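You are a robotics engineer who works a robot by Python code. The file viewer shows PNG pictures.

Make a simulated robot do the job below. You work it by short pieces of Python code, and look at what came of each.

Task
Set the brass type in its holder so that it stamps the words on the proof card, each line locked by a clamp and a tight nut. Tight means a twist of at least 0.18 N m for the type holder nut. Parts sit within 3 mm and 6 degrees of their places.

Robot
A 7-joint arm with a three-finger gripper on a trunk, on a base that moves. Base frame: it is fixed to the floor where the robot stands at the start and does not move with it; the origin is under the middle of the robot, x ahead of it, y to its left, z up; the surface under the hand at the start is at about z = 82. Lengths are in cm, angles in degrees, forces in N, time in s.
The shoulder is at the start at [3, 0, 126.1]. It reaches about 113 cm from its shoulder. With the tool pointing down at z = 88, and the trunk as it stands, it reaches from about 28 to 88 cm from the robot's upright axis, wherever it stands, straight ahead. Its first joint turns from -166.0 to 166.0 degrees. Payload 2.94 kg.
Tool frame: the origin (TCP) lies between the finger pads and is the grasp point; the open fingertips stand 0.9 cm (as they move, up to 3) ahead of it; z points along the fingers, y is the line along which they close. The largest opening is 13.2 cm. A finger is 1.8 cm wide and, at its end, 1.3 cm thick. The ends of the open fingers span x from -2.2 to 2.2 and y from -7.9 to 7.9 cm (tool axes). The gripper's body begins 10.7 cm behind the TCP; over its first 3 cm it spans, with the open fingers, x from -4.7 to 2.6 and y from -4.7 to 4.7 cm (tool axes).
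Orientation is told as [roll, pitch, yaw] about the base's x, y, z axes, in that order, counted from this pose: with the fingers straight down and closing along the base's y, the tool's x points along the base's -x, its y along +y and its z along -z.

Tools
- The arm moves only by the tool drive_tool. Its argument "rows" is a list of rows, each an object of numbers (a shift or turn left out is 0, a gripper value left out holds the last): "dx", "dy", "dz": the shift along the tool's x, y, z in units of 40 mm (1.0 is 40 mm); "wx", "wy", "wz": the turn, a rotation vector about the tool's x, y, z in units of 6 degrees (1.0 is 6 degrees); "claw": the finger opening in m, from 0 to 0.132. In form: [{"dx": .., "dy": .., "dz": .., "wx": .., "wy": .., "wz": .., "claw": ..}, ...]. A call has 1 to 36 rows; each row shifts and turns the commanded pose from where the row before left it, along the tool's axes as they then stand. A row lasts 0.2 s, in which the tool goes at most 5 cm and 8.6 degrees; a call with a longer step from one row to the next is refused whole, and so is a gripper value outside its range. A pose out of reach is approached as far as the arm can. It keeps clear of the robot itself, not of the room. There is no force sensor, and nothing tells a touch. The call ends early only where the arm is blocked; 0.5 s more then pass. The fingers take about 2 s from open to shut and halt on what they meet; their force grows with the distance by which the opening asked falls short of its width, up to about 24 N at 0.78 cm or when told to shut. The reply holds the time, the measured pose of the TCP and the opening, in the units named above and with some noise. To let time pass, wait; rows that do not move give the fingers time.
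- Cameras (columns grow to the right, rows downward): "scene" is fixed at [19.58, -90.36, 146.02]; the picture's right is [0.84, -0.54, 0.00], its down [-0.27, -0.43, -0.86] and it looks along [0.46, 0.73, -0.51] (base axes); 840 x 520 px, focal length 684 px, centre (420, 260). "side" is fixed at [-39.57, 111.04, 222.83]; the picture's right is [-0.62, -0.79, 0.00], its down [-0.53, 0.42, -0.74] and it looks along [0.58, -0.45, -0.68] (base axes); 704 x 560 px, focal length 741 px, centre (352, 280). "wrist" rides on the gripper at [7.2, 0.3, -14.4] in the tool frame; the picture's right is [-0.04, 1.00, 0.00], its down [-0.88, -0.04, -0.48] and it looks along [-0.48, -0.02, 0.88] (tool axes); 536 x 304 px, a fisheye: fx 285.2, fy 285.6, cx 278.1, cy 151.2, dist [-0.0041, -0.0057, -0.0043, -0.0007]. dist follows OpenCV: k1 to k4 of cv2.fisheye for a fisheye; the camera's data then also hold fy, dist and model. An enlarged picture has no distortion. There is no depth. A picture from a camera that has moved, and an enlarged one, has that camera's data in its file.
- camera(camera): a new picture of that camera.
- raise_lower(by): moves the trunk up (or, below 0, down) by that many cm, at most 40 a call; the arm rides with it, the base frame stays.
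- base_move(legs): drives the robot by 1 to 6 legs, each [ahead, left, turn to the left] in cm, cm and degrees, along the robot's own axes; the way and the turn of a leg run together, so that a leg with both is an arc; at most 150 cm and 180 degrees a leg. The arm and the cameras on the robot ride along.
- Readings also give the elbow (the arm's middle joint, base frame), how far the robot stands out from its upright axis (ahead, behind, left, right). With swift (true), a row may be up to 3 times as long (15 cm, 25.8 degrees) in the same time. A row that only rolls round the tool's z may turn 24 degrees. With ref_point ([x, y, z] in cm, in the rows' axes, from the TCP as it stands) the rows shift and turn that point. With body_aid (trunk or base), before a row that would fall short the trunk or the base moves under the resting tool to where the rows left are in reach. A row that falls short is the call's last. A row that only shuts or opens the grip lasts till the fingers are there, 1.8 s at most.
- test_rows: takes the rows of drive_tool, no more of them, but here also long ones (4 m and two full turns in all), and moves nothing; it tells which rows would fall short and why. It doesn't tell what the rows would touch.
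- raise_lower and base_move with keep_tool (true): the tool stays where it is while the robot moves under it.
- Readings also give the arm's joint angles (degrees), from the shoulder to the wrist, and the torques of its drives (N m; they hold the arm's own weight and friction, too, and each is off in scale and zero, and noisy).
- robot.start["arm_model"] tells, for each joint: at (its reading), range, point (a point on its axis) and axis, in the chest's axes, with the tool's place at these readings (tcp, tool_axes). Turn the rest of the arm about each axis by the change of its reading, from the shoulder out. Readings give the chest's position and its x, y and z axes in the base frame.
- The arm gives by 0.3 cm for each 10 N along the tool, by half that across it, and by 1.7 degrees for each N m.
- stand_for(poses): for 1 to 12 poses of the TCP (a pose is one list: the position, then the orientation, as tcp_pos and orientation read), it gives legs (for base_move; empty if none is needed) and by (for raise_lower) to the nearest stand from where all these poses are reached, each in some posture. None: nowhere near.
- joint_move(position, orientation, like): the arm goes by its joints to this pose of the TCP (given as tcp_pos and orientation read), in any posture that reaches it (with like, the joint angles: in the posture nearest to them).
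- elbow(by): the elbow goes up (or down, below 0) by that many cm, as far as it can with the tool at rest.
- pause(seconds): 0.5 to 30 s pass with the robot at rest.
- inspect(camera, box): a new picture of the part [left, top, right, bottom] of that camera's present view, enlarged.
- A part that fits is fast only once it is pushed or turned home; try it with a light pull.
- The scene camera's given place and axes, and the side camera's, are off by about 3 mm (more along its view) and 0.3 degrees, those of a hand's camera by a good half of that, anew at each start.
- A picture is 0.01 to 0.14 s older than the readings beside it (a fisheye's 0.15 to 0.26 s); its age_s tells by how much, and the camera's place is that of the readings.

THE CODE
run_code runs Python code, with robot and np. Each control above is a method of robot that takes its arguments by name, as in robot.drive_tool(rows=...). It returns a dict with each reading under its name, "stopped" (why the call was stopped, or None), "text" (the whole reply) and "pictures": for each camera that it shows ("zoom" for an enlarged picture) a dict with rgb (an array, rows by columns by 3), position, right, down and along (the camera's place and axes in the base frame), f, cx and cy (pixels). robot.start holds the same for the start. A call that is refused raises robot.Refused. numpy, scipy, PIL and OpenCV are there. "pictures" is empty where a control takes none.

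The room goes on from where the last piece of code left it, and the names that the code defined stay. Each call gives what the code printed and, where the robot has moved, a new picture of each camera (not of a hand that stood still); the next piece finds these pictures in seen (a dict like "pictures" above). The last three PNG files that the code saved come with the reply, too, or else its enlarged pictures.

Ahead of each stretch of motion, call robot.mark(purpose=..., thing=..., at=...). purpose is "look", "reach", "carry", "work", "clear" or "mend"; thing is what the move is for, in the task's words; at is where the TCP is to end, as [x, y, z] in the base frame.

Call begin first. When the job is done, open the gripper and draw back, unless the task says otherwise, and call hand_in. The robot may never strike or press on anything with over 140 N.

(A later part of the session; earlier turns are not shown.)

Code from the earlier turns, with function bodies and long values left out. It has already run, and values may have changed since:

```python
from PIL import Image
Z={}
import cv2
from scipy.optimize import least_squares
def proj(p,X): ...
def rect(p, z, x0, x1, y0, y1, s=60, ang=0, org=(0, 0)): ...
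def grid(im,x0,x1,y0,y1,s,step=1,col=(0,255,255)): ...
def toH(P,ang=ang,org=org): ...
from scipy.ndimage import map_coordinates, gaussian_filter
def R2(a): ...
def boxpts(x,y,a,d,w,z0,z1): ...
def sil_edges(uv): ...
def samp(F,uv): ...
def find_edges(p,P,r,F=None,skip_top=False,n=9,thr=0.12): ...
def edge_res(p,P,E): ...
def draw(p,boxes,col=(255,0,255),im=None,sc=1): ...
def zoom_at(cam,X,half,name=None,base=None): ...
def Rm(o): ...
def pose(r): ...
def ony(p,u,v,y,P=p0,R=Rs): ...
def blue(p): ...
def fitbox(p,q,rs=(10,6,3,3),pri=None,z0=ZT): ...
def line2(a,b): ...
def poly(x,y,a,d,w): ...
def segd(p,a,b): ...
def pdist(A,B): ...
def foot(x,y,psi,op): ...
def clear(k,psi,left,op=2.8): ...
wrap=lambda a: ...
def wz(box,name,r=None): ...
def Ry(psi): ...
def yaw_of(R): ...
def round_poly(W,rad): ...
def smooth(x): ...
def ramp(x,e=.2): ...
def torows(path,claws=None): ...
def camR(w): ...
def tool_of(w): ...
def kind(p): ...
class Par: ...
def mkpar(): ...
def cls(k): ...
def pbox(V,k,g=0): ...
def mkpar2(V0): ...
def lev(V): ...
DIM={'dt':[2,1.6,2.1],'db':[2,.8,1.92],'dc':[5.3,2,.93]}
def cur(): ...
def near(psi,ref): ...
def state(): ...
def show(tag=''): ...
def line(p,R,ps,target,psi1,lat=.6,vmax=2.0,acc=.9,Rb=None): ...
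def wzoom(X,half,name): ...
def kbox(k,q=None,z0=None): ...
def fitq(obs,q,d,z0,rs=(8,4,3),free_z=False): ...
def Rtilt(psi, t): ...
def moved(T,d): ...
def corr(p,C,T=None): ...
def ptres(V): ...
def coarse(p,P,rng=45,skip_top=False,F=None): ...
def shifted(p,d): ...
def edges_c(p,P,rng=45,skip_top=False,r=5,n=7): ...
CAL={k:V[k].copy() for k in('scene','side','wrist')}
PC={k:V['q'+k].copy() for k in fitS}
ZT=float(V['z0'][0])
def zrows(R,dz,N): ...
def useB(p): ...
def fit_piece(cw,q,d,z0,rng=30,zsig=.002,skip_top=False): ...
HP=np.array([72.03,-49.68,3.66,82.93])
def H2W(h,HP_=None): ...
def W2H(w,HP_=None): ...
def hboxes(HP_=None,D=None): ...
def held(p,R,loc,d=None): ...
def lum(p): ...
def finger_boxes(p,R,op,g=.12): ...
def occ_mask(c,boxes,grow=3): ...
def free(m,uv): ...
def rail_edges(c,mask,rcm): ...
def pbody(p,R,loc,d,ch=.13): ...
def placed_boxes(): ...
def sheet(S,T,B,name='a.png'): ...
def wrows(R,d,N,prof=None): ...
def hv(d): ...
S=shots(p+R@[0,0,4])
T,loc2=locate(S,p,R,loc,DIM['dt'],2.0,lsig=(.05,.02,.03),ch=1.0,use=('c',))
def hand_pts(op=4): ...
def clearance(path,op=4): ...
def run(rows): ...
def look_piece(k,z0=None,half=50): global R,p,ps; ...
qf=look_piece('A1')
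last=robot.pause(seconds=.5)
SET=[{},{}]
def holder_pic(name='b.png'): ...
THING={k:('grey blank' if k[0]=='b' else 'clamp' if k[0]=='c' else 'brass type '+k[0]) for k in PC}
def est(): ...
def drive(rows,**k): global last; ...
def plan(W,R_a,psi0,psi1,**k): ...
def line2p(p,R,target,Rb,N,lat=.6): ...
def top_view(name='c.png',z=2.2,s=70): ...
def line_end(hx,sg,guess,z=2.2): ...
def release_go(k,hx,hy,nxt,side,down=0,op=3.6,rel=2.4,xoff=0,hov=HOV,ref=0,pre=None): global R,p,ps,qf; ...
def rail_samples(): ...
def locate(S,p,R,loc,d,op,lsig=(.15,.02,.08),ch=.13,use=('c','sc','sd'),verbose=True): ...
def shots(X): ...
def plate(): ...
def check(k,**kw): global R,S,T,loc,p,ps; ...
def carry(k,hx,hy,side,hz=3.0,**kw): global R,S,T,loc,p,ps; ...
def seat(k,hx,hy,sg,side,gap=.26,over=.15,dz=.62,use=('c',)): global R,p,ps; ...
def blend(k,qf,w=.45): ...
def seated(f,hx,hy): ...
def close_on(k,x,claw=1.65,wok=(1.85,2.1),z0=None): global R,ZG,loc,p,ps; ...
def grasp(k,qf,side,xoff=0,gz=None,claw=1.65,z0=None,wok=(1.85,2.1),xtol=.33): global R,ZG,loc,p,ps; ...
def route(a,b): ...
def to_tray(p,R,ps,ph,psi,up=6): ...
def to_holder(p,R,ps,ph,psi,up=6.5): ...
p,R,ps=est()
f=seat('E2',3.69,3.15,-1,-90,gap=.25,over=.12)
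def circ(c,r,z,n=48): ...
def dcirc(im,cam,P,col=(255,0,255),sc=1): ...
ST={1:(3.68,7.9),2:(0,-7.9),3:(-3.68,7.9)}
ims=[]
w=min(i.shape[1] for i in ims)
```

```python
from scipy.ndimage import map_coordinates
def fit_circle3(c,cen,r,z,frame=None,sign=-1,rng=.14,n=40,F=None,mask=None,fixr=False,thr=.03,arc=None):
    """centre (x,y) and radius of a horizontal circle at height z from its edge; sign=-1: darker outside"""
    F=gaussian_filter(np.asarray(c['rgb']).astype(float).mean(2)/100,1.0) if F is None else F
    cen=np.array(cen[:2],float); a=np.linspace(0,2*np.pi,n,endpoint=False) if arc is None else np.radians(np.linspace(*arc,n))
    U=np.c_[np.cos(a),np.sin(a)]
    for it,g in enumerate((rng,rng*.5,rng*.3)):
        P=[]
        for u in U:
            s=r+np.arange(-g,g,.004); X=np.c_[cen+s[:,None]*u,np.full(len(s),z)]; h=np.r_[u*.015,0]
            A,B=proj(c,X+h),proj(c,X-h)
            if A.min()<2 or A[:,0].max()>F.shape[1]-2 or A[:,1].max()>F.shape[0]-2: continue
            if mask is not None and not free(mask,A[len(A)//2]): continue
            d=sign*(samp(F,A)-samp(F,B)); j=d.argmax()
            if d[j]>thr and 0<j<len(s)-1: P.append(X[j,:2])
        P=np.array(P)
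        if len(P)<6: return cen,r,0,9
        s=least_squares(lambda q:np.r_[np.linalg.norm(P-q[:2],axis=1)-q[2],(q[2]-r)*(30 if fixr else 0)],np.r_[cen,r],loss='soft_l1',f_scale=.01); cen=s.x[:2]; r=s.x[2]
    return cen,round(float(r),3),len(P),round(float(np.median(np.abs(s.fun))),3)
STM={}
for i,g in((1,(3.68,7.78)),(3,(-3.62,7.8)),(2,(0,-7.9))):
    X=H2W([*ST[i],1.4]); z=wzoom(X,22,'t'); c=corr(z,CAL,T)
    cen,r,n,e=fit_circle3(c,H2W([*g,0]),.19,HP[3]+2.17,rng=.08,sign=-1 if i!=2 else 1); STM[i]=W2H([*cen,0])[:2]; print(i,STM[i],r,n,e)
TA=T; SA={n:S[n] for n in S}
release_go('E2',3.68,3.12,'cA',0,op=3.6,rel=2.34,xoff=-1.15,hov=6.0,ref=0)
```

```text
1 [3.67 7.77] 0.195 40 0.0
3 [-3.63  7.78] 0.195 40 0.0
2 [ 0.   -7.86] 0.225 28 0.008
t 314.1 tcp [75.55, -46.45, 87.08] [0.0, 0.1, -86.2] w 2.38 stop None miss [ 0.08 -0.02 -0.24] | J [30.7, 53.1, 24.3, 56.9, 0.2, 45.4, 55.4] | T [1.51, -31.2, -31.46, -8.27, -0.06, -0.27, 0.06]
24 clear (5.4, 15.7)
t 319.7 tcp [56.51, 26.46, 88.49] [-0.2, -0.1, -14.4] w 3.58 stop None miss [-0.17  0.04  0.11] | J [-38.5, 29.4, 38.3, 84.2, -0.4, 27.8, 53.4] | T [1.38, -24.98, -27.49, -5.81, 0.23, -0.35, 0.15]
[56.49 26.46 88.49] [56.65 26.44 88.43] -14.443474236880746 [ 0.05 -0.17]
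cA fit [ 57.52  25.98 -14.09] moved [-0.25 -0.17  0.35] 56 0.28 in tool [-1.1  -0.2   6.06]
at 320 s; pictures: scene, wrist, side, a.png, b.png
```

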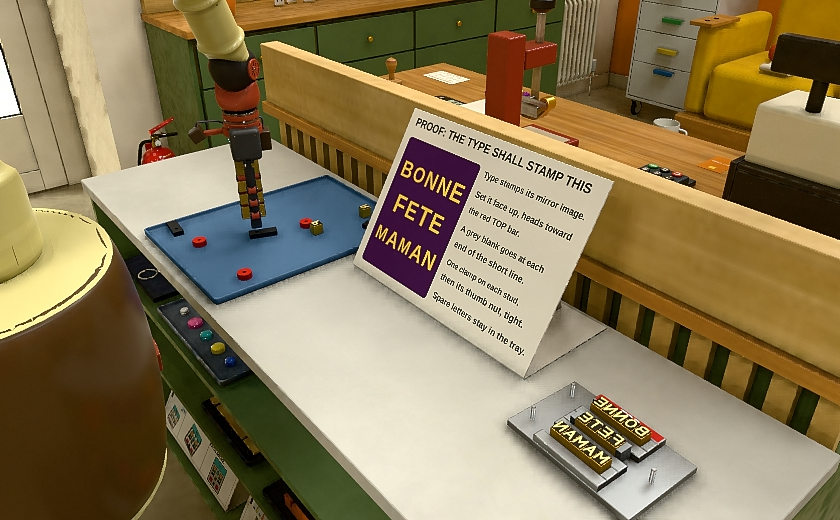

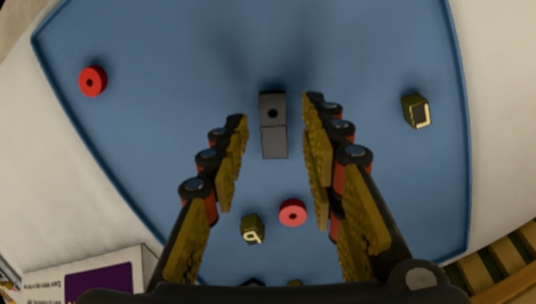

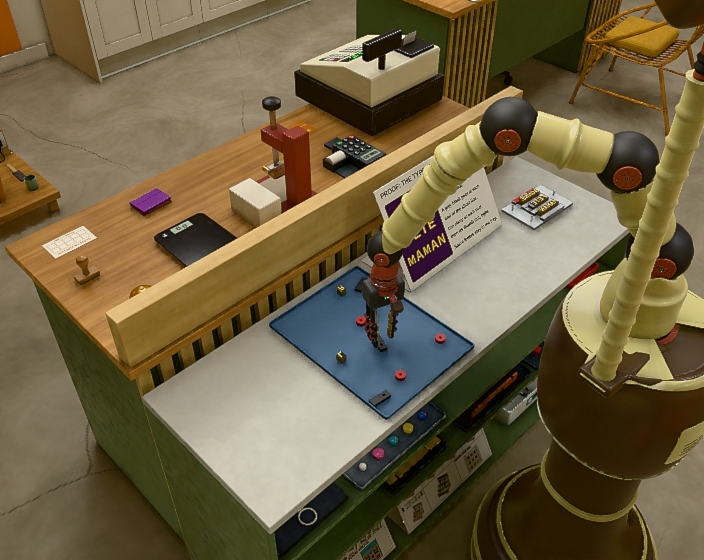

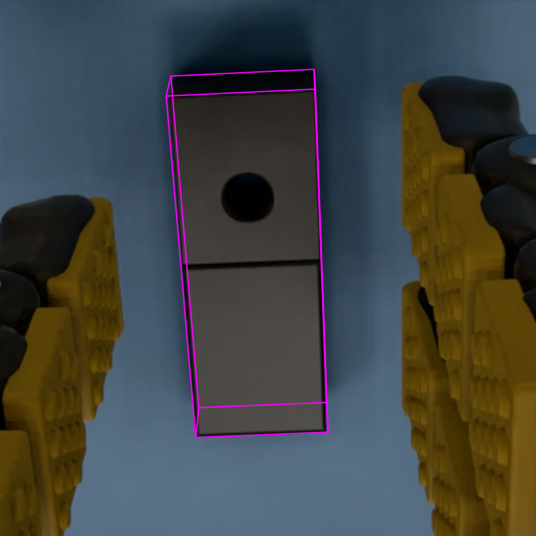

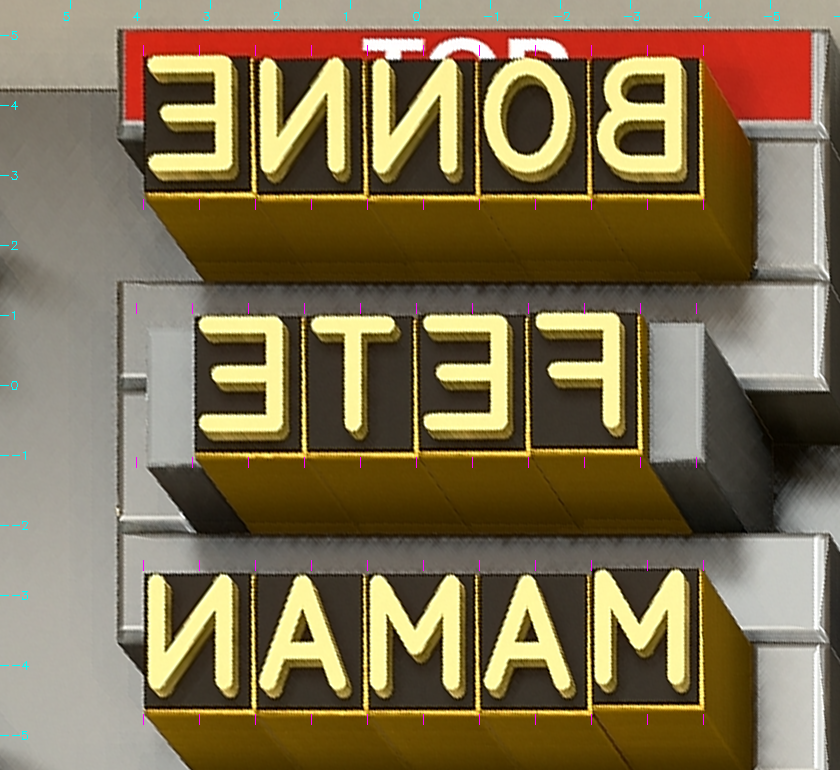

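```python
z=wzoom(np.array([*qf[:2],83]),42,'t'); cw=corr(z,CAL,(p,R))
zt=ZT+.93
im=rect(cw,zt,-3.2,3.2,-1.6,1.6,s=150,ang=qf[2],org=qf[:2]); im=np.clip(im.astype(float)*2.0,0,255).astype('uint8')
Image.fromarray(grid(im,-3.2,3.2,-1.6,1.6,150,.5)).save('a.png')
h0=qf[:2]-1.15*np.array([np.cos(np.radians(qf[2])),np.sin(np.radians(qf[2]))])
cen,r,n,e=fit_circle3(cw,h0,.36,zt,sign=1); print(cen,r,n,e, R2(-qf[2])@(cen-qf[:2]))
# profiles across and along
g=im.astype(float); 
for x in(2.2,1.0,-.6,-2.0):
    row=g[int((3.2-x)*150)-8:int((3.2-x)*150)+8].mean(0)[:,2]; d=np.diff(gaussian_filter(row,1)); l=d[:150].argmin(); r_=d[330:].argmax()+330
    print(x,'edges',1.6-(l+1)/150,1.6-(r_+1)/150,'w',(r_-l)/150)
col=g[:,200:280].mean(1); 
print([(round(3.2-(i+.5)/150,2),int(col[i,0]),int(col[i,2])) for i in list(range(70,100,3))+list(range(860,940,3))])
Image.fromarray(np.clip(np.array(z['rgb']).astype(float)*2.5,0,255).astype('uint8')).save('b.png')
```

```text
[56.4  26.26] 0.371 40 0.002 [-1.15  0.  ]
2.2 edges 0.9733333333333334 -1.0 w 1.9733333333333334
1.0 edges 0.9800000000000001 -0.9933333333333332 w 1.9733333333333334
-0.6 edges 0.9866666666666668 -0.9866666666666664 w 1.9733333333333334
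-2.0 edges 0.9933333333333334 -0.9733333333333332 w 1.9666666666666666
[(2.73, 160, 246), (2.71, 159, 246), (2.69, 161, 248), (2.67, 167, 248), (2.65, 141, 198), (2.63, 68, 89), (2.61, 44, 44), (2.59, 94, 87), (2.57, 151, 142), (2.55, 166, 154), (-2.54, 82, 67), (-2.56, 82, 66), (-2.58, 81, 65), (-2.6, 75, 61), (-2.62, 43, 36), (-2.64, 12, 25), (-2.66, 11, 39), (-2.68, 10, 41), (-2.7, 10, 37), (-2.72, 10, 33), (-2.74, 10, 28), (-2.76, 11, 25), (-2.78, 11, 21), (-2.8, 10, 17), (-2.82, 9, 16), (-2.84, 7, 17), (-2.86, 6, 16), (-2.88, 3, 11), (-2.9, 0, 8), (-2.92, 1, 21), (-2.94, 2, 36), (-2.96, 1, 40), (-2.98, 1, 43), (-3.0, 2, 46), (-3.02, 4, 52), (-3.04, 7, 58), (-3.06, 8, 61)]
at 320 s; pictures: a.png, b.png
```

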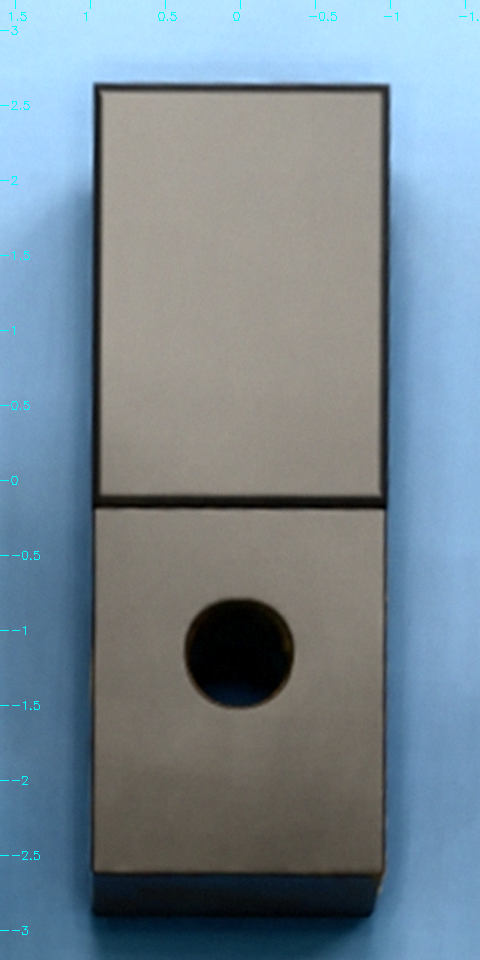

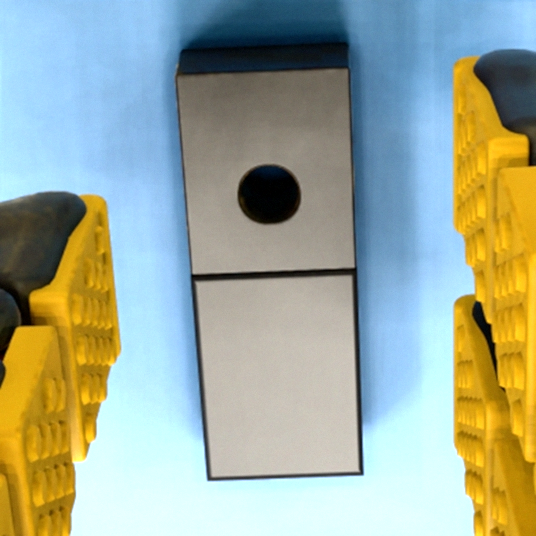

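```python
DIM['dc']=[5.27,1.97,.93]; HOLE=1.15; CT=1.0
TOOL0=(np.zeros(3),np.eye(3))
def clamp_in_tool(zt,sgn,hx0=0.0,hy0=0.0,name='a.png',r0=.37):
    """hole (x,y) in the tool and the clamp's twist; zt = tool z of its top; sgn=+1: nose toward +x"""
    pp,RR=Z['W']['tool']
    z=wzoom(pp+RR@[sgn*HOLE,0,zt],46,'t'); Rf=np.diag([1.,-1,-1])   # a frame with z up: X=x_tool, Y=-y_tool
    c=corr(z,CAL,(np.zeros(3),Rf))
    cen,r,n,e=fit_circle3(c,[hx0,-hy0],r0,-zt,sign=1,rng=.3)
    cen,r,n,e=fit_circle3(c,cen,r0,-zt,sign=1,rng=.1)
    im=rect(c,-zt,-4.4,4.4,-1.6,1.6,s=100); g=gaussian_filter(im.astype(float),(3,1,0)); P=[]
    for x in np.arange(2.4,3.7,.15)*sgn+cen[0]:
        row=g[int((4.4-x)*100)].mean(1); l=30+row[30:90].argmin(); r_=230+row[230:290].argmin(); P.append((x,1.6-(l+.5)/100,1.6-(r_+.5)/100))
    P=np.array(P); mid=np.median((P[:,1]+P[:,2])/2); tw=np.degrees((mid-cen[1])/(P[:,0].mean()-cen[0]))
    print('hole in tool',[round(cen[0],3),round(-cen[1],3)],'r',r,n,e,'twist',round(tw,2),'w',np.median(P[:,1]-P[:,2]).round(3))
    im=np.clip(im.astype(float)*1.8,0,255).astype('uint8'); cv2.circle(im,(int((1.6-cen[1])*100),int((4.4-cen[0])*100)),int(r*100),(255,0,255),1)
    raw=np.clip(np.array(z['rgb']).astype(float)*1.6,0,255).astype('uint8')
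    Image.fromarray(np.hstack([grid(im,-4.4,4.4,-1.6,1.6,100,1),cv2.resize(raw,(880,880),interpolation=cv2.INTER_CUBIC)])).save(name)
    return np.array([cen[0],-cen[1],zt]),tw
def grasp_clamp(k,q,sgn,zt=85.7,claw=1.62):
    global p,R,ps,ZG,hl,tw,SG
    SG=sgn; Rg=Ry(near(q[2]+(0 if sgn<0 else 180),ps)); tgt=np.array([q[0],q[1],zt])-sgn*HOLE*Rg[:,0]
    drive(torows(line2p(p,R,tgt,Rg,5))+[{}]); p,R,ps=est(); print('at',p,'aim',tgt); za=p[2]
    PC[k]=np.array(q[:3]); q2=look_piece(k,half=56); l=R.T@(np.array([q2[0],q2[1],ZT])-p)
    assert abs(l[0]-sgn*HOLE)<.33 and abs(l[1])<.5 and abs(p[2]-tgt[2])<.25, 'not closing'
    drive([{'claw':claw/100}]); p,R,ps=est(); ZG=(za+p[2])/2
    assert 1.85<last['gripper_width']<2.1,'width'
    hl,tw=clamp_in_tool(ZG-.1-83.33,sgn,l[0]-sgn*HOLE,name='b.png')
q=blend('cA',qf); q[2]=-14.4
grasp_clamp('cA',q,-1)
```

```text
t 321.0 tcp [56.68, 26.35, 85.73] [-0.2, -0.1, -14.4] w 3.58 stop None miss [ 0.12 -0.01  0.03] | J [-38.4, 32.2, 39.2, 82.6, -0.5, 25.8, 53.3] | T [0.99, -24.37, -26.91, -5.71, 0.02, -0.29, 0.13]
at [56.65 26.27 85.75] aim [56.54 26.36 85.7 ]
cA fit [ 57.7   26.18 -14.27] moved [0.05 0.1  0.13] 61 0.3 in tool [-1.03  0.18  3.32]
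t 322.0 tcp [56.63, 26.4, 85.74] [-0.3, -0.1, -14.4] w 1.99 stop None miss [-0.05  0.05  0.01] | J [-38.4, 32.3, 39.1, 82.6, -0.5, 25.9, 53.4] | T [0.86, -24.37, -27.39, -5.34, 0.08, -0.11, 0.1]
hole in tool [np.float64(0.104), np.float64(-0.013)] r 0.371 40 0.002 twist -0.04 w 1.93
at 322 s; pictures: scene, wrist, side, a.png, b.png
```

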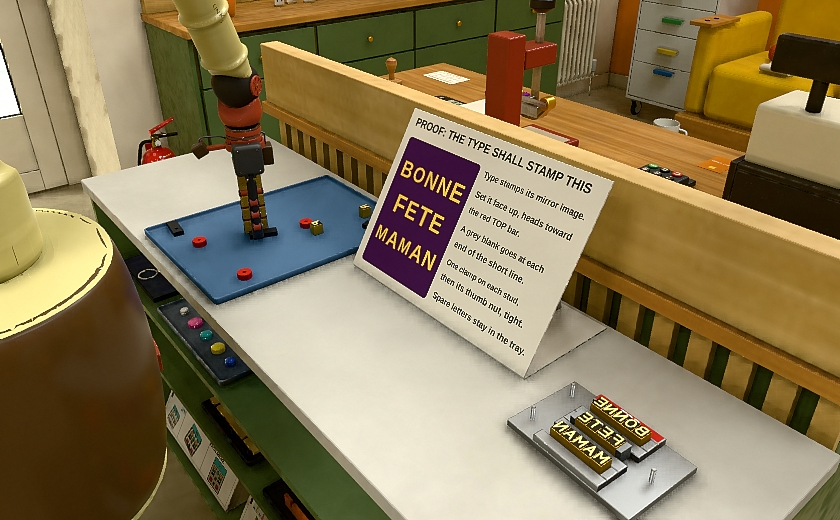

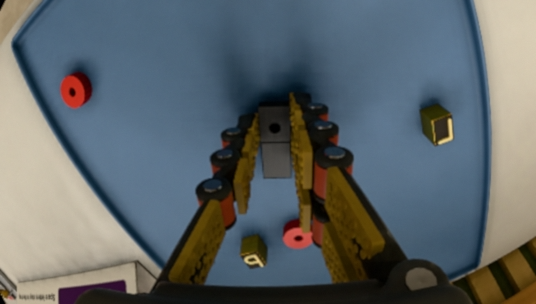

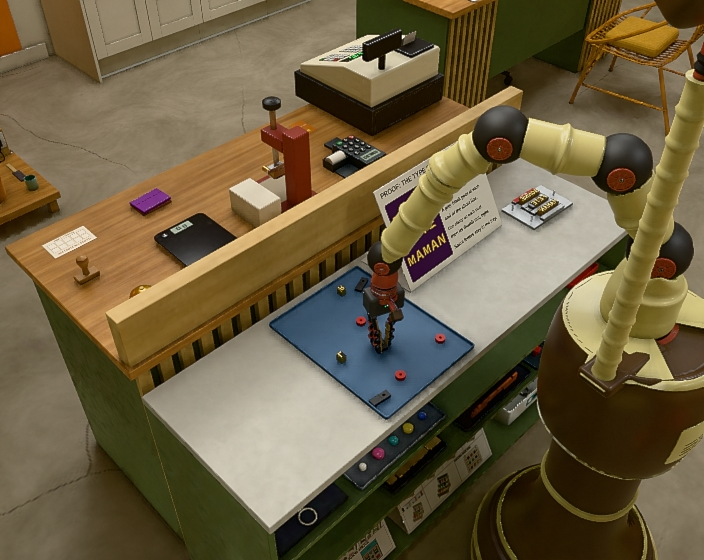

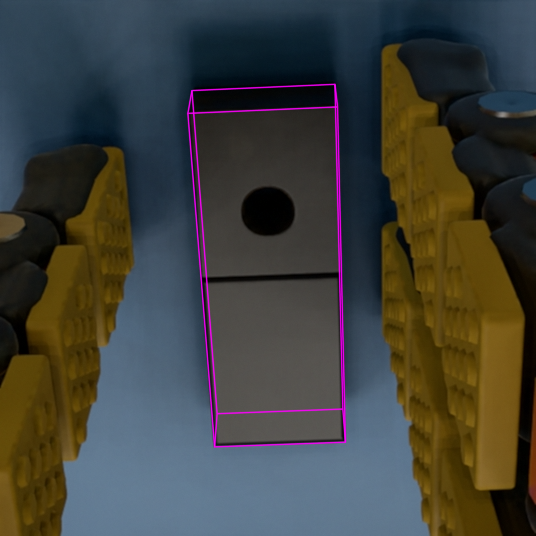

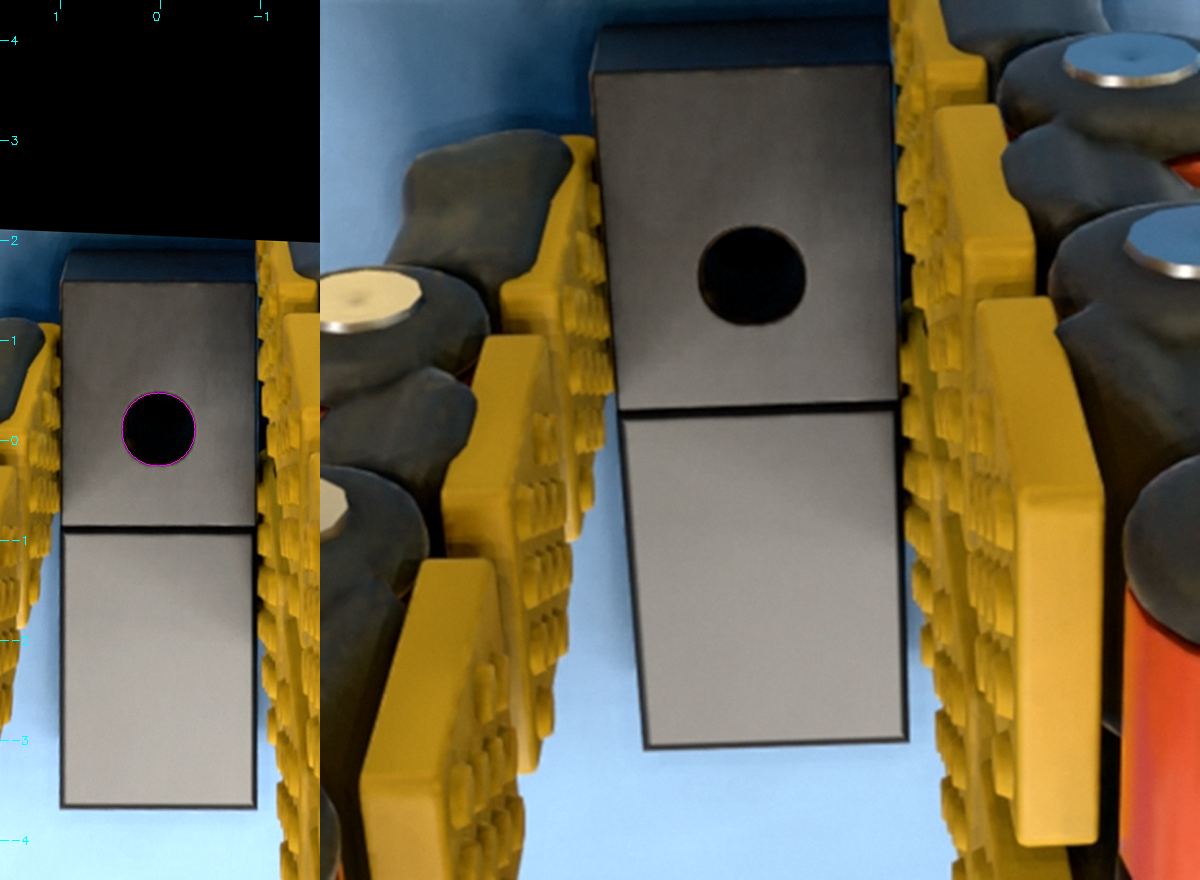

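```python
STM={1:np.array([3.67,7.77]),3:np.array([-3.64,7.78]),2:np.array([0,-7.83])}; SH=2.17
DC=[1.97,5.27,1.0]
def cloc(): return np.array([hl[0]+SG*HOLE,hl[1],hl[2]+CT])
def hbot(): return hl+[0,0,CT]
def check_clamp(i):
    global p,R,ps,T,S,hl,tw
    p,R,ps=est(); hl,tw=clamp_in_tool(hl[2],SG,hl[0],hl[1],name='c.png')
    S=shots(p+R@[0,0,3.5]); T,_=locate(S,p,R,cloc(),DC,last['gripper_width'],lsig=(.01,.01,.01),use=())
    h=W2H(T[0]+T[1]@hbot()); nz=W2H(T[0]+T[1]@(hbot()+[SG*3.8,0,0]))
    print('hole',h,'off',h[:2]-STM[i],'nose',nz,'tilt',np.degrees(T[1][:2,2]))
    B=hboxes()[:4]+[pbody(*T,cloc(),DC,0),plate()]; out=[]
    for n in('m','c','sc','sd'):
        c=corr(S[n],CAL,T) if len(n)==1 else corr(S[n],CAL); im=np.array(S[n]['rgb']).copy()
        if n=='c': im=np.clip(255*(im/255.)**.6,0,255).astype('uint8')
        im=draw(c,B,im=im)
        for j in STM: dcirc(im,c,H2W(circ(STM[j],.195,SH)),(0,255,255))
        out.append(im)
    Image.fromarray(np.vstack([np.hstack(out[:2]),np.hstack([out[2][:,152:688],cv2.resize(out[3][146:414,218:486],(536,536),interpolation=cv2.INTER_CUBIC)[8:528]])])).save('b.png')
    z=wzoom(p+R@hl,16,'t'); c=corr(z,CAL,T); im=np.clip(255*(np.array(z['rgb'])/255.)**.45,0,255).astype('uint8'); im2=im.copy()
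    dcirc(im2,c,H2W(circ(STM[i],.195,SH)),(0,255,255)); dcirc(im2,c,H2W(circ(STM[i],.3,SH-.1)),(0,255,255)); dcirc(im2,c,T[0]+(circ(hl,.371,hl[2]+CT))@T[1].T)
    Image.fromarray(np.hstack([im,im2])).save('a.png')
    return h
def carry_clamp(i,psi,hz=2.75):
    sg=np.sign(STM[i][1]); ph=H2W([STM[i][0],STM[i][1]+sg*.05,hz])-Ry(psi)@hbot()-[.1,.04,-.14]
    path=to_holder(p,R,ps,ph,psi); cl=clearance(path,2); print(len(path),'clear',cl); assert min(cl)>1.5
    robot.mark(purpose='carry',thing='clamp',at=[float(v) for v in ph-[0,0,hz]])
    run(torows(path)+SET); return check_clamp(i)
h=carry_clamp(1,HP[2]-90)
```

```text
24 clear (4.3, 15.7)
t 327.7 tcp [75.14, -41.79, 89.24] [-0.1, 0.0, -86.6] w 1.99 stop None miss [-0.02 -0.03  0.11] | J [27.6, 46.9, 27.3, 62.1, 0.1, 43.4, 58.9] | T [0.32, -30.13, -31.18, -8.14, 0.07, -0.28, 0.06]
hole in tool [np.float64(0.106), np.float64(-0.004)] r 0.366 23 0.005 twist -0.02 w 1.94
hand corr [ 0.09 -0.11 -0.13 -0.01 -0.01  0.01] loc [-1.04 -0.    3.32] {'m': (13, 0.2), 'l': (28, 0.4), 'r': (2, 0.4), 'c': (11, 0.7)}
hole [3.69 7.62 2.74] off [ 0.02 -0.15] nose [3.67 3.82 2.74] tilt [0.01 0.07]
at 328 s; pictures: scene, wrist, side, c.png, b.png, a.png
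```

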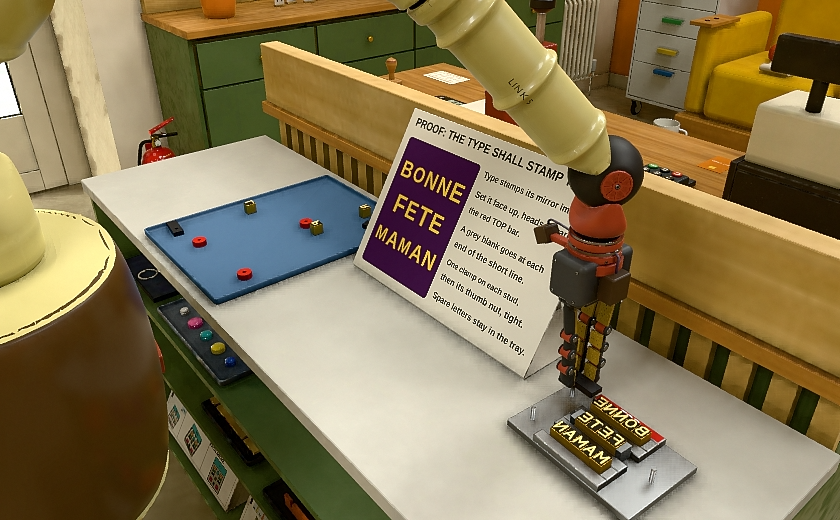

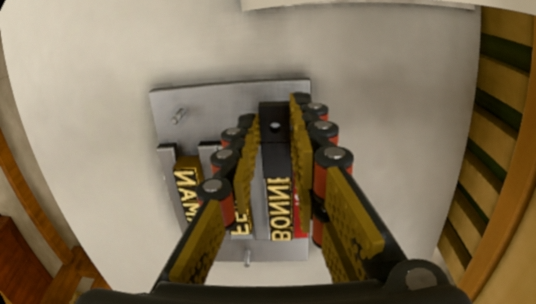

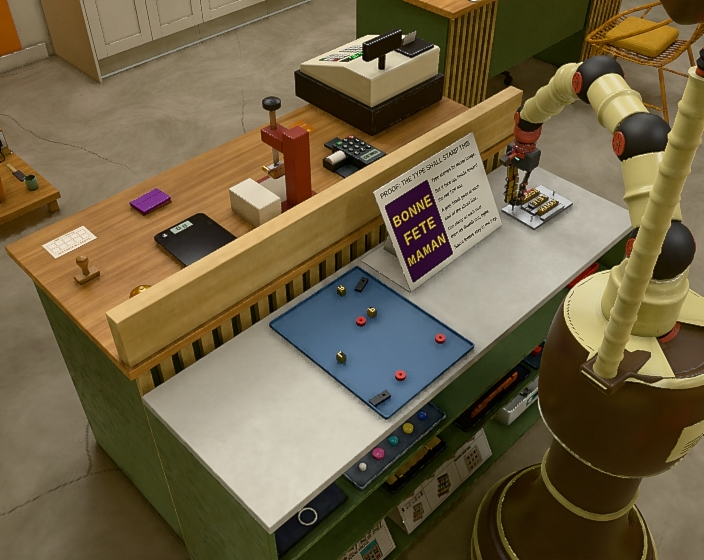

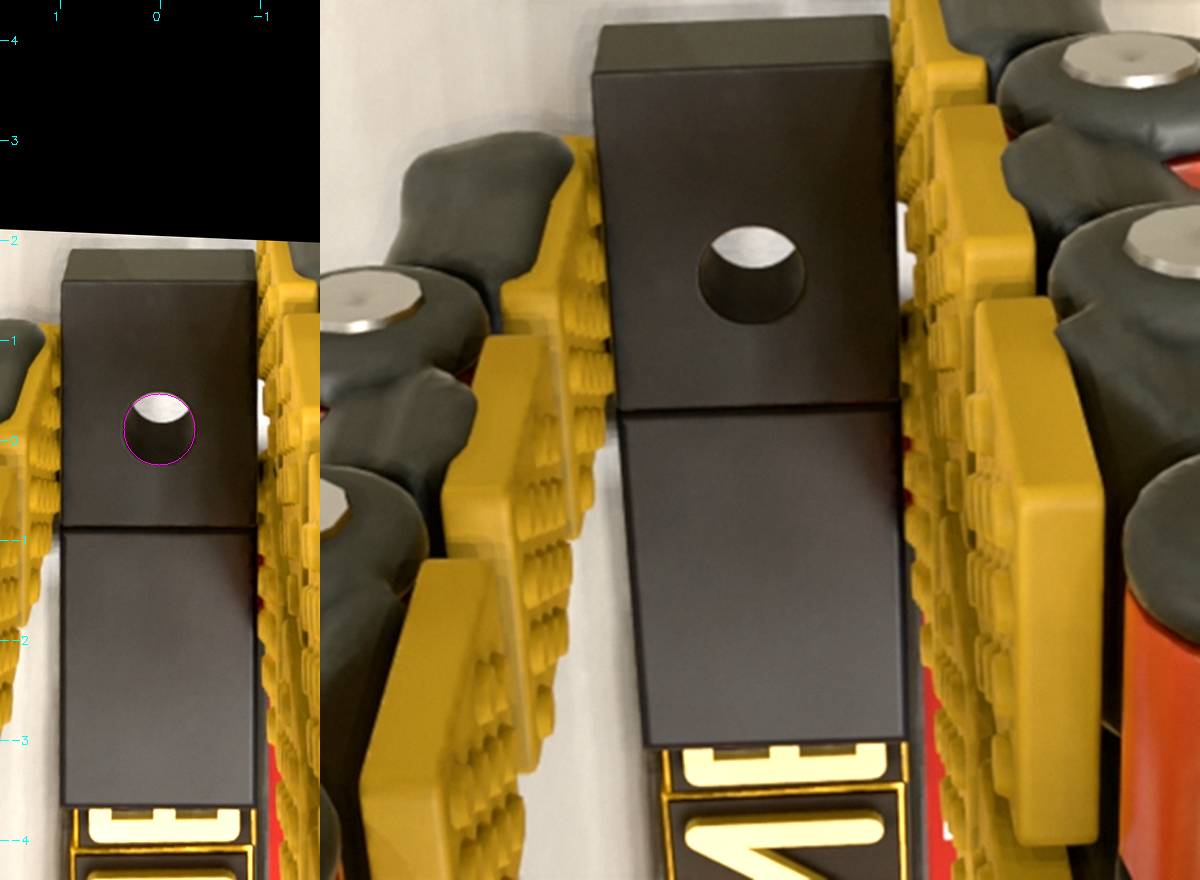

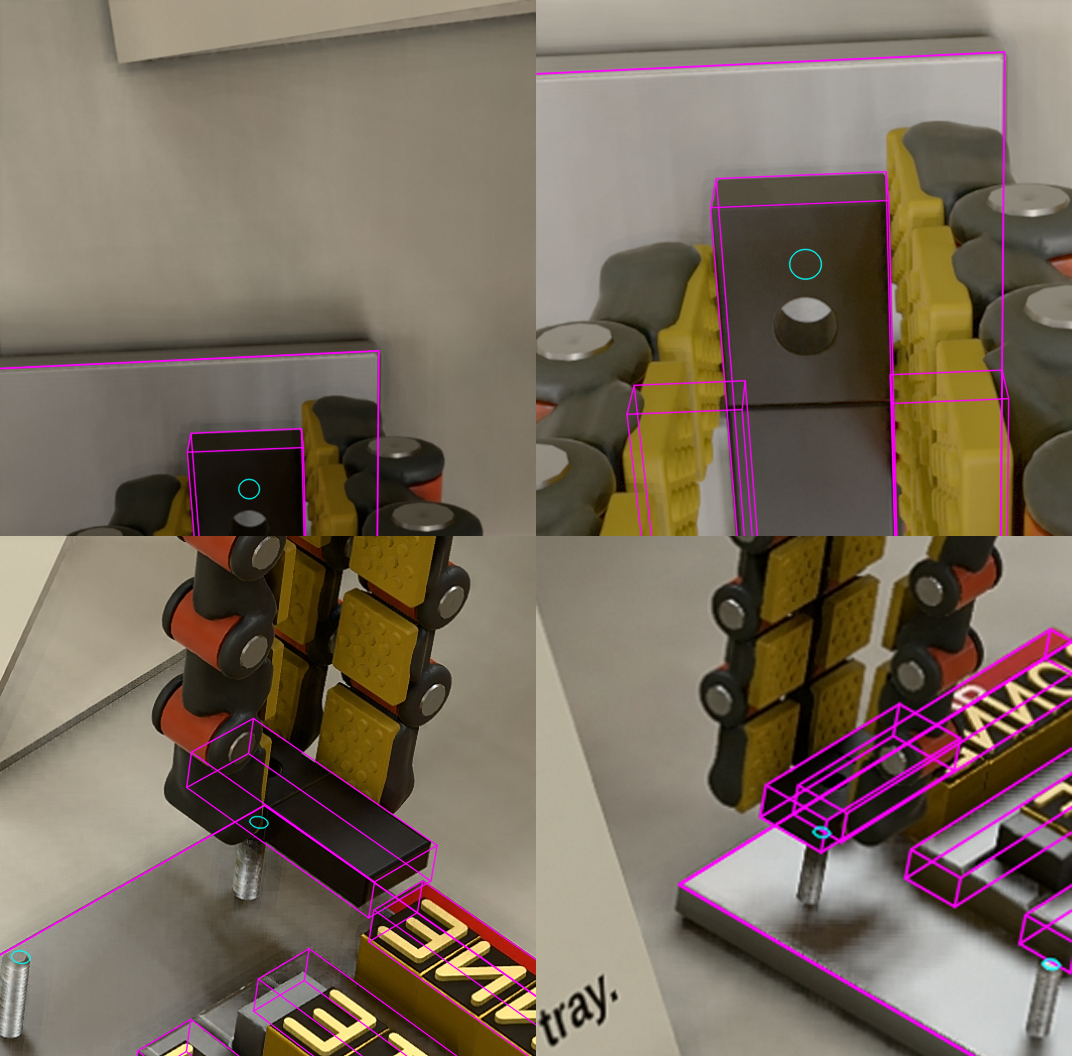

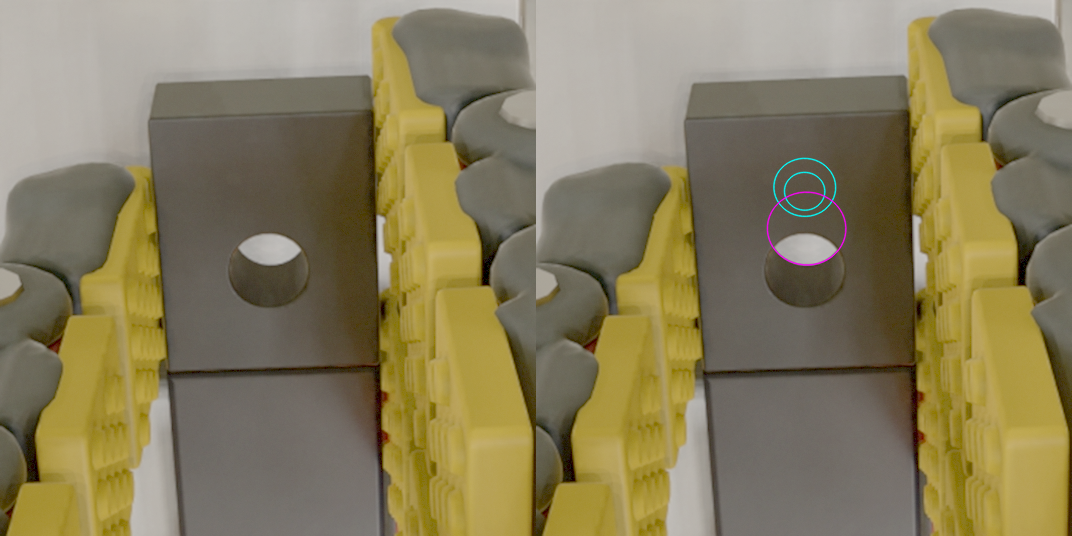

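```python
def stud_seen(j,show=None,sign=-1):
    X=H2W([*STM[j],1.6]); z=wzoom(X,22,'t'); c=corr(z,CAL,T); best=None
    for sg in(-1,1):
        o=fit_circle3(c,H2W([*STM[j],0]),.195,HP[3]+SH,rng=.12,sign=sg)
        if best is None or (abs(o[1]-.195)+o[3]*5+(40-o[2])*.002)<(abs(best[1]-.195)+best[3]*5+(40-best[2])*.002): best=o
    cen,r,n,e=best; hh=W2H([*cen,0])[:2]; print('stud',j,'seen at',hh,'diff',hh-STM[j],r,n,e)
    if show:
        im=np.array(z['rgb']).copy(); dcirc(im,c,circ(cen,r,HP[3]+SH)); Image.fromarray(im).save(show)
    return hh-STM[j]
stud_seen(3,'a.png'); stud_seen(2,'c.png')
z=wzoom(H2W([1.8,2,2.2]),60,'t'); c=corr(z,CAL,T)
im=rect(c,HP[3]+2.2,1.5,6,-5,4,s=100,ang=HP[2],org=HP[:2]); Image.fromarray(grid(im,1.5,6,-5,4,100,.5)).save('b.png')
```

```text
stud 3 seen at [-3.61  7.87] diff [0.03 0.09] 0.193 40 0.003
stud 2 seen at [ 0.01 -7.78] diff [0.01 0.05] 0.184 16 0.003
at 328 s; pictures: a.png, c.png, b.png
```

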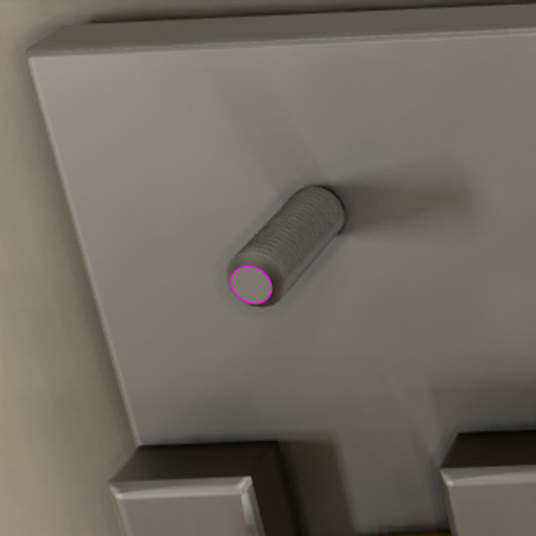

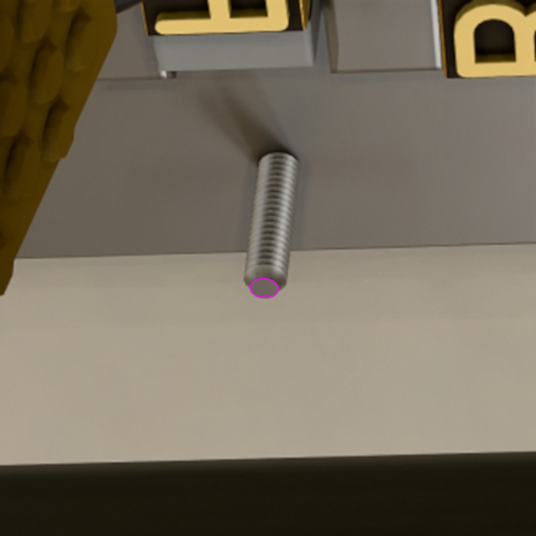

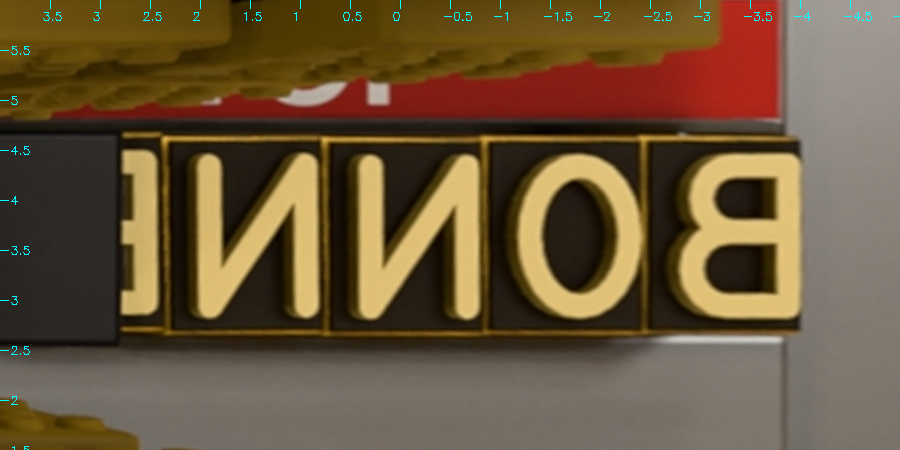

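```python
SH=2.06; STM={1:np.array([3.68,7.82]),3:np.array([-3.68,7.82]),2:np.array([0,-7.82])}
def goto_hole(i,hz,dy=.05,N=3,lat=.6,psi=None,dx=0):
    sg=np.sign(STM[i][1]); Rg=Ry(near(HP[2]+90,ps) if abs(wrap(ps-HP[2]-90))<90 else near(HP[2]-90,ps))
    tgt=H2W([STM[i][0]+dx,STM[i][1]+sg*dy,hz])-Rg@hbot()
    return torows(line2p(T[0],T[1],tgt,Rg,N,lat=lat))
drive(goto_hole(1,2.42,dy=.06)+SET); h=check_clamp(1); stud_seen(3)
```

```text
t 328.8 tcp [74.99, -41.6, 88.68] [-0.1, 0.0, -86.6] w 1.99 stop None miss [-0.13 -0.08 -0.24] | J [27.5, 47.0, 27.5, 62.3, 0.2, 43.0, 59.0] | T [0.89, -30.78, -31.98, -7.97, 0.2, -0.19, 0.14]
hole in tool [np.float64(0.09), np.float64(-0.01)] r 0.355 28 0.008 twist -0.01 w 1.93
hand corr [ 0.15  0.07 -0.08  0.   -0.    0.  ] loc [-1.06 -0.01  3.32] {'m': (12, 0.2), 'l': (27, 0.5), 'r': (1, 0.5), 'c': (10, 0.6)}
hole [3.63 8.   2.38] off [-0.05  0.18] nose [3.61 4.2  2.38] tilt [0.01 0.04]
stud 3 seen at [-3.66  7.83] diff [0.02 0.01] 0.194 40 0.001
at 329 s; pictures: scene, wrist, side, c.png, b.png, a.png
```

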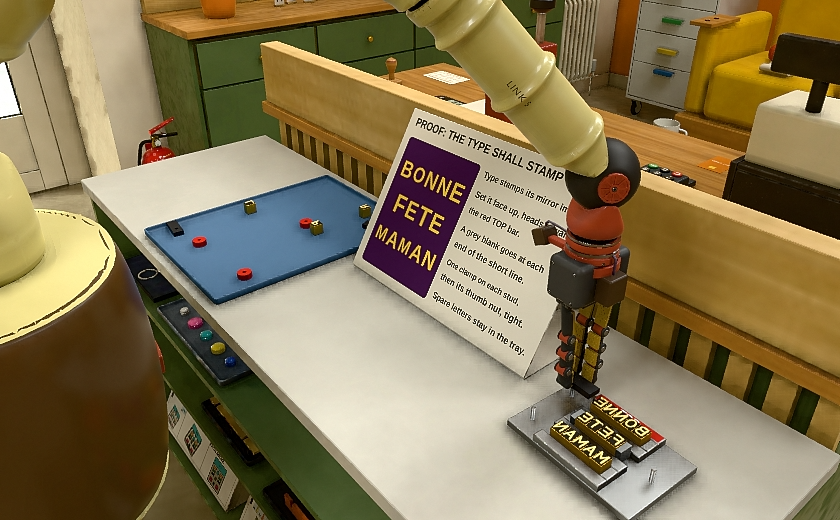

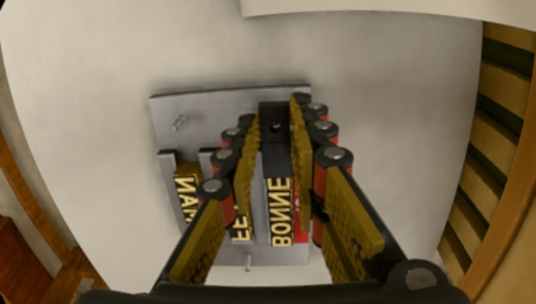

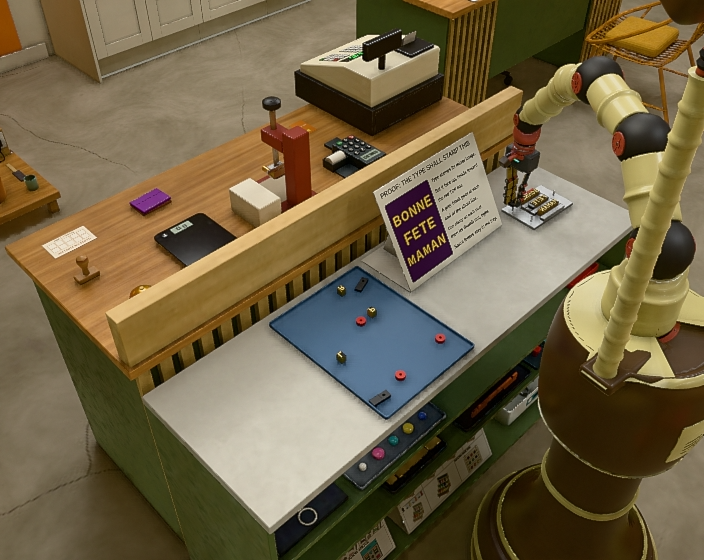

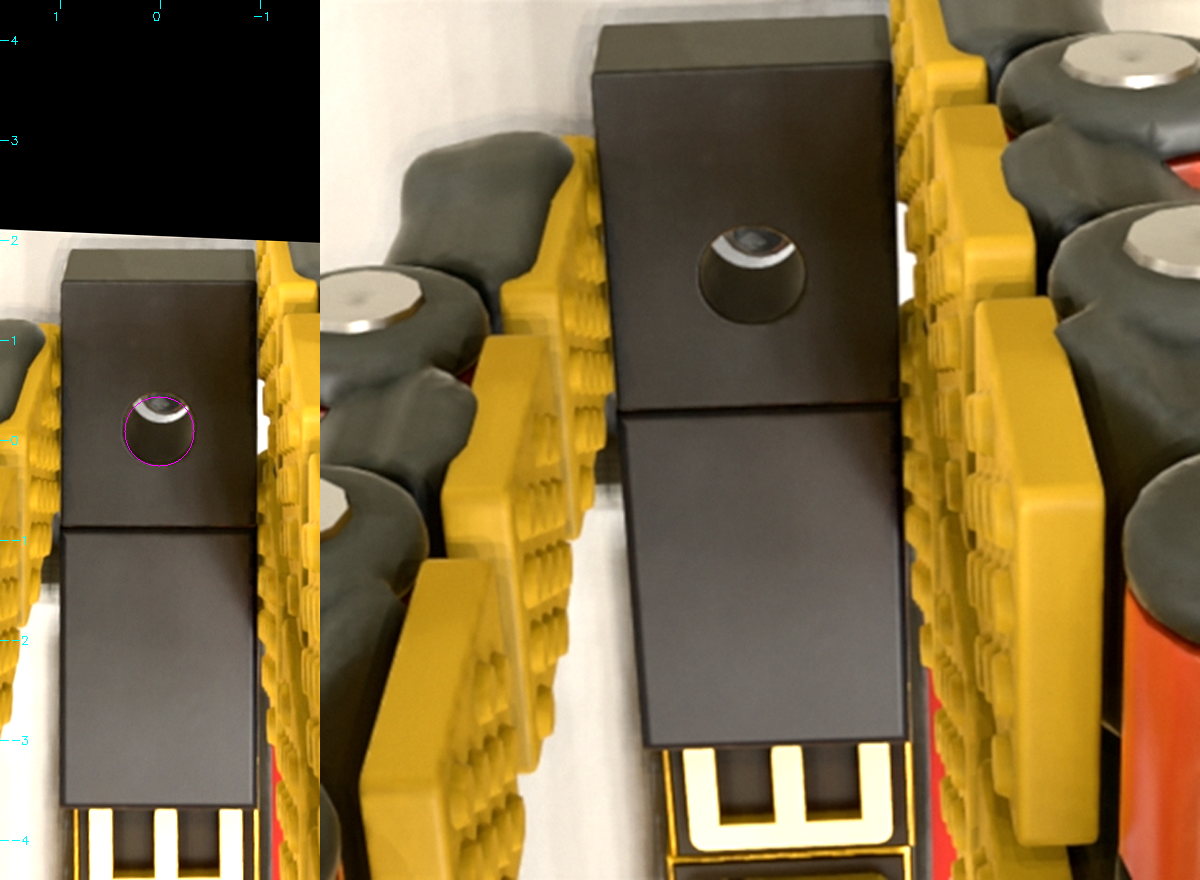

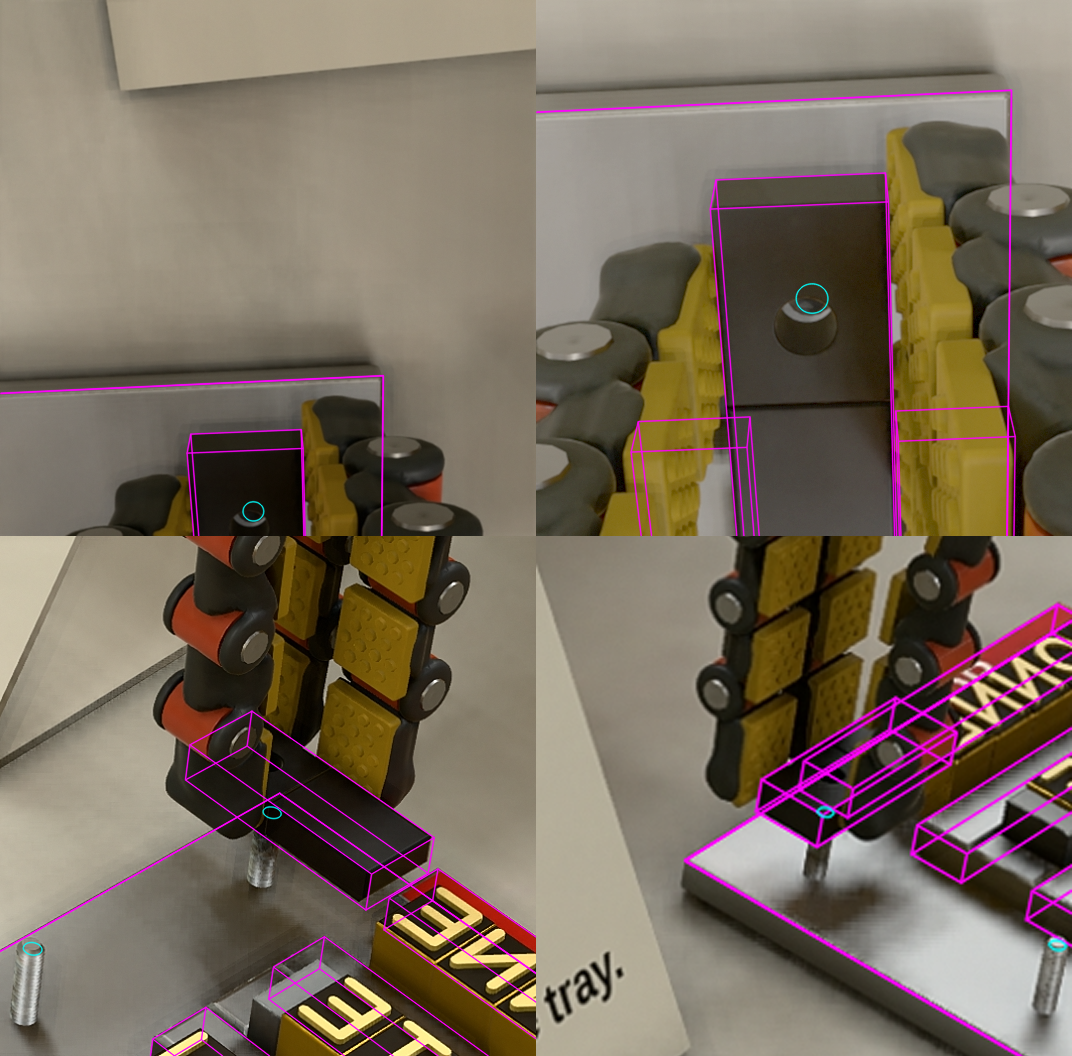

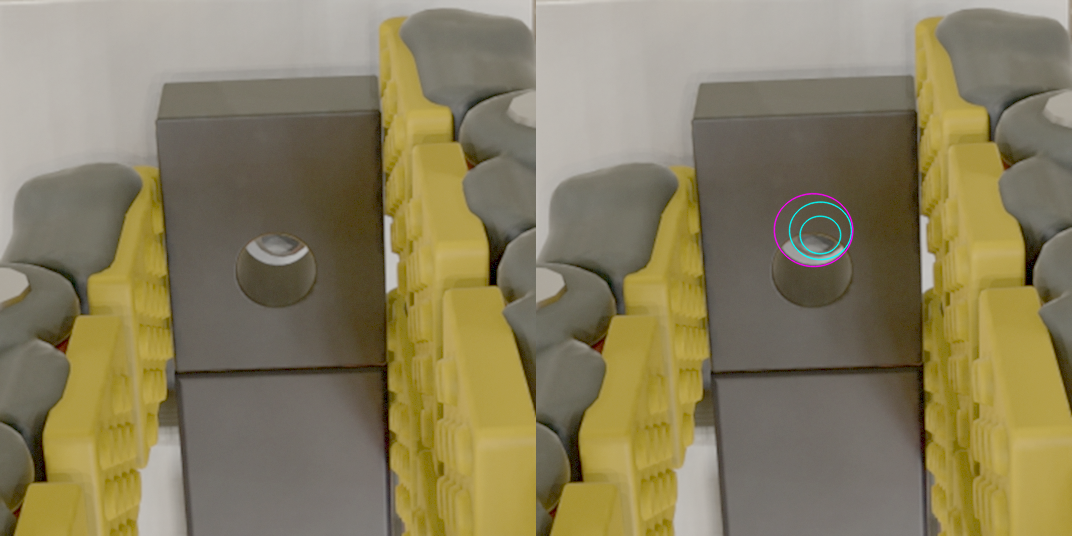

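```python
hl[:2]=[.104,-.01]; hl0=hl.copy()
drive(goto_hole(1,1.25,dy=.08,N=4,lat=.4,dx=-.01)+SET); h=check_clamp(1); stud_seen(3)
```

```text
t 330.1 tcp [75.09, -41.58, 87.7] [-0.1, -0.1, -86.6] w 1.99 stop None miss [0.05 0.13 0.15] | J [27.5, 48.1, 27.6, 61.6, 0.0, 42.4, 59.1] | T [-1.62, -29.38, -30.58, -7.88, 0.74, 0.41, 0.21]
hole in tool [np.float64(0.096), np.float64(-0.017)] r 0.353 27 0.005 twist 0.14 w 1.95
hand corr [ 0.15  0.02 -0.03 -0.   -0.   -0.  ] loc [-1.05 -0.02  3.32] {'m': (9, 0.1), 'l': (29, 0.6), 'c': (9, 0.6)}
hole [3.73 7.94 1.44] off [0.05 0.12] nose [3.72 4.14 1.45] tilt [-0.02 -0.08]
stud 3 seen at [-3.64  7.79] diff [ 0.04 -0.03] 0.197 40 0.0
at 330 s; pictures: scene, wrist, side, c.png, b.png, a.png
```

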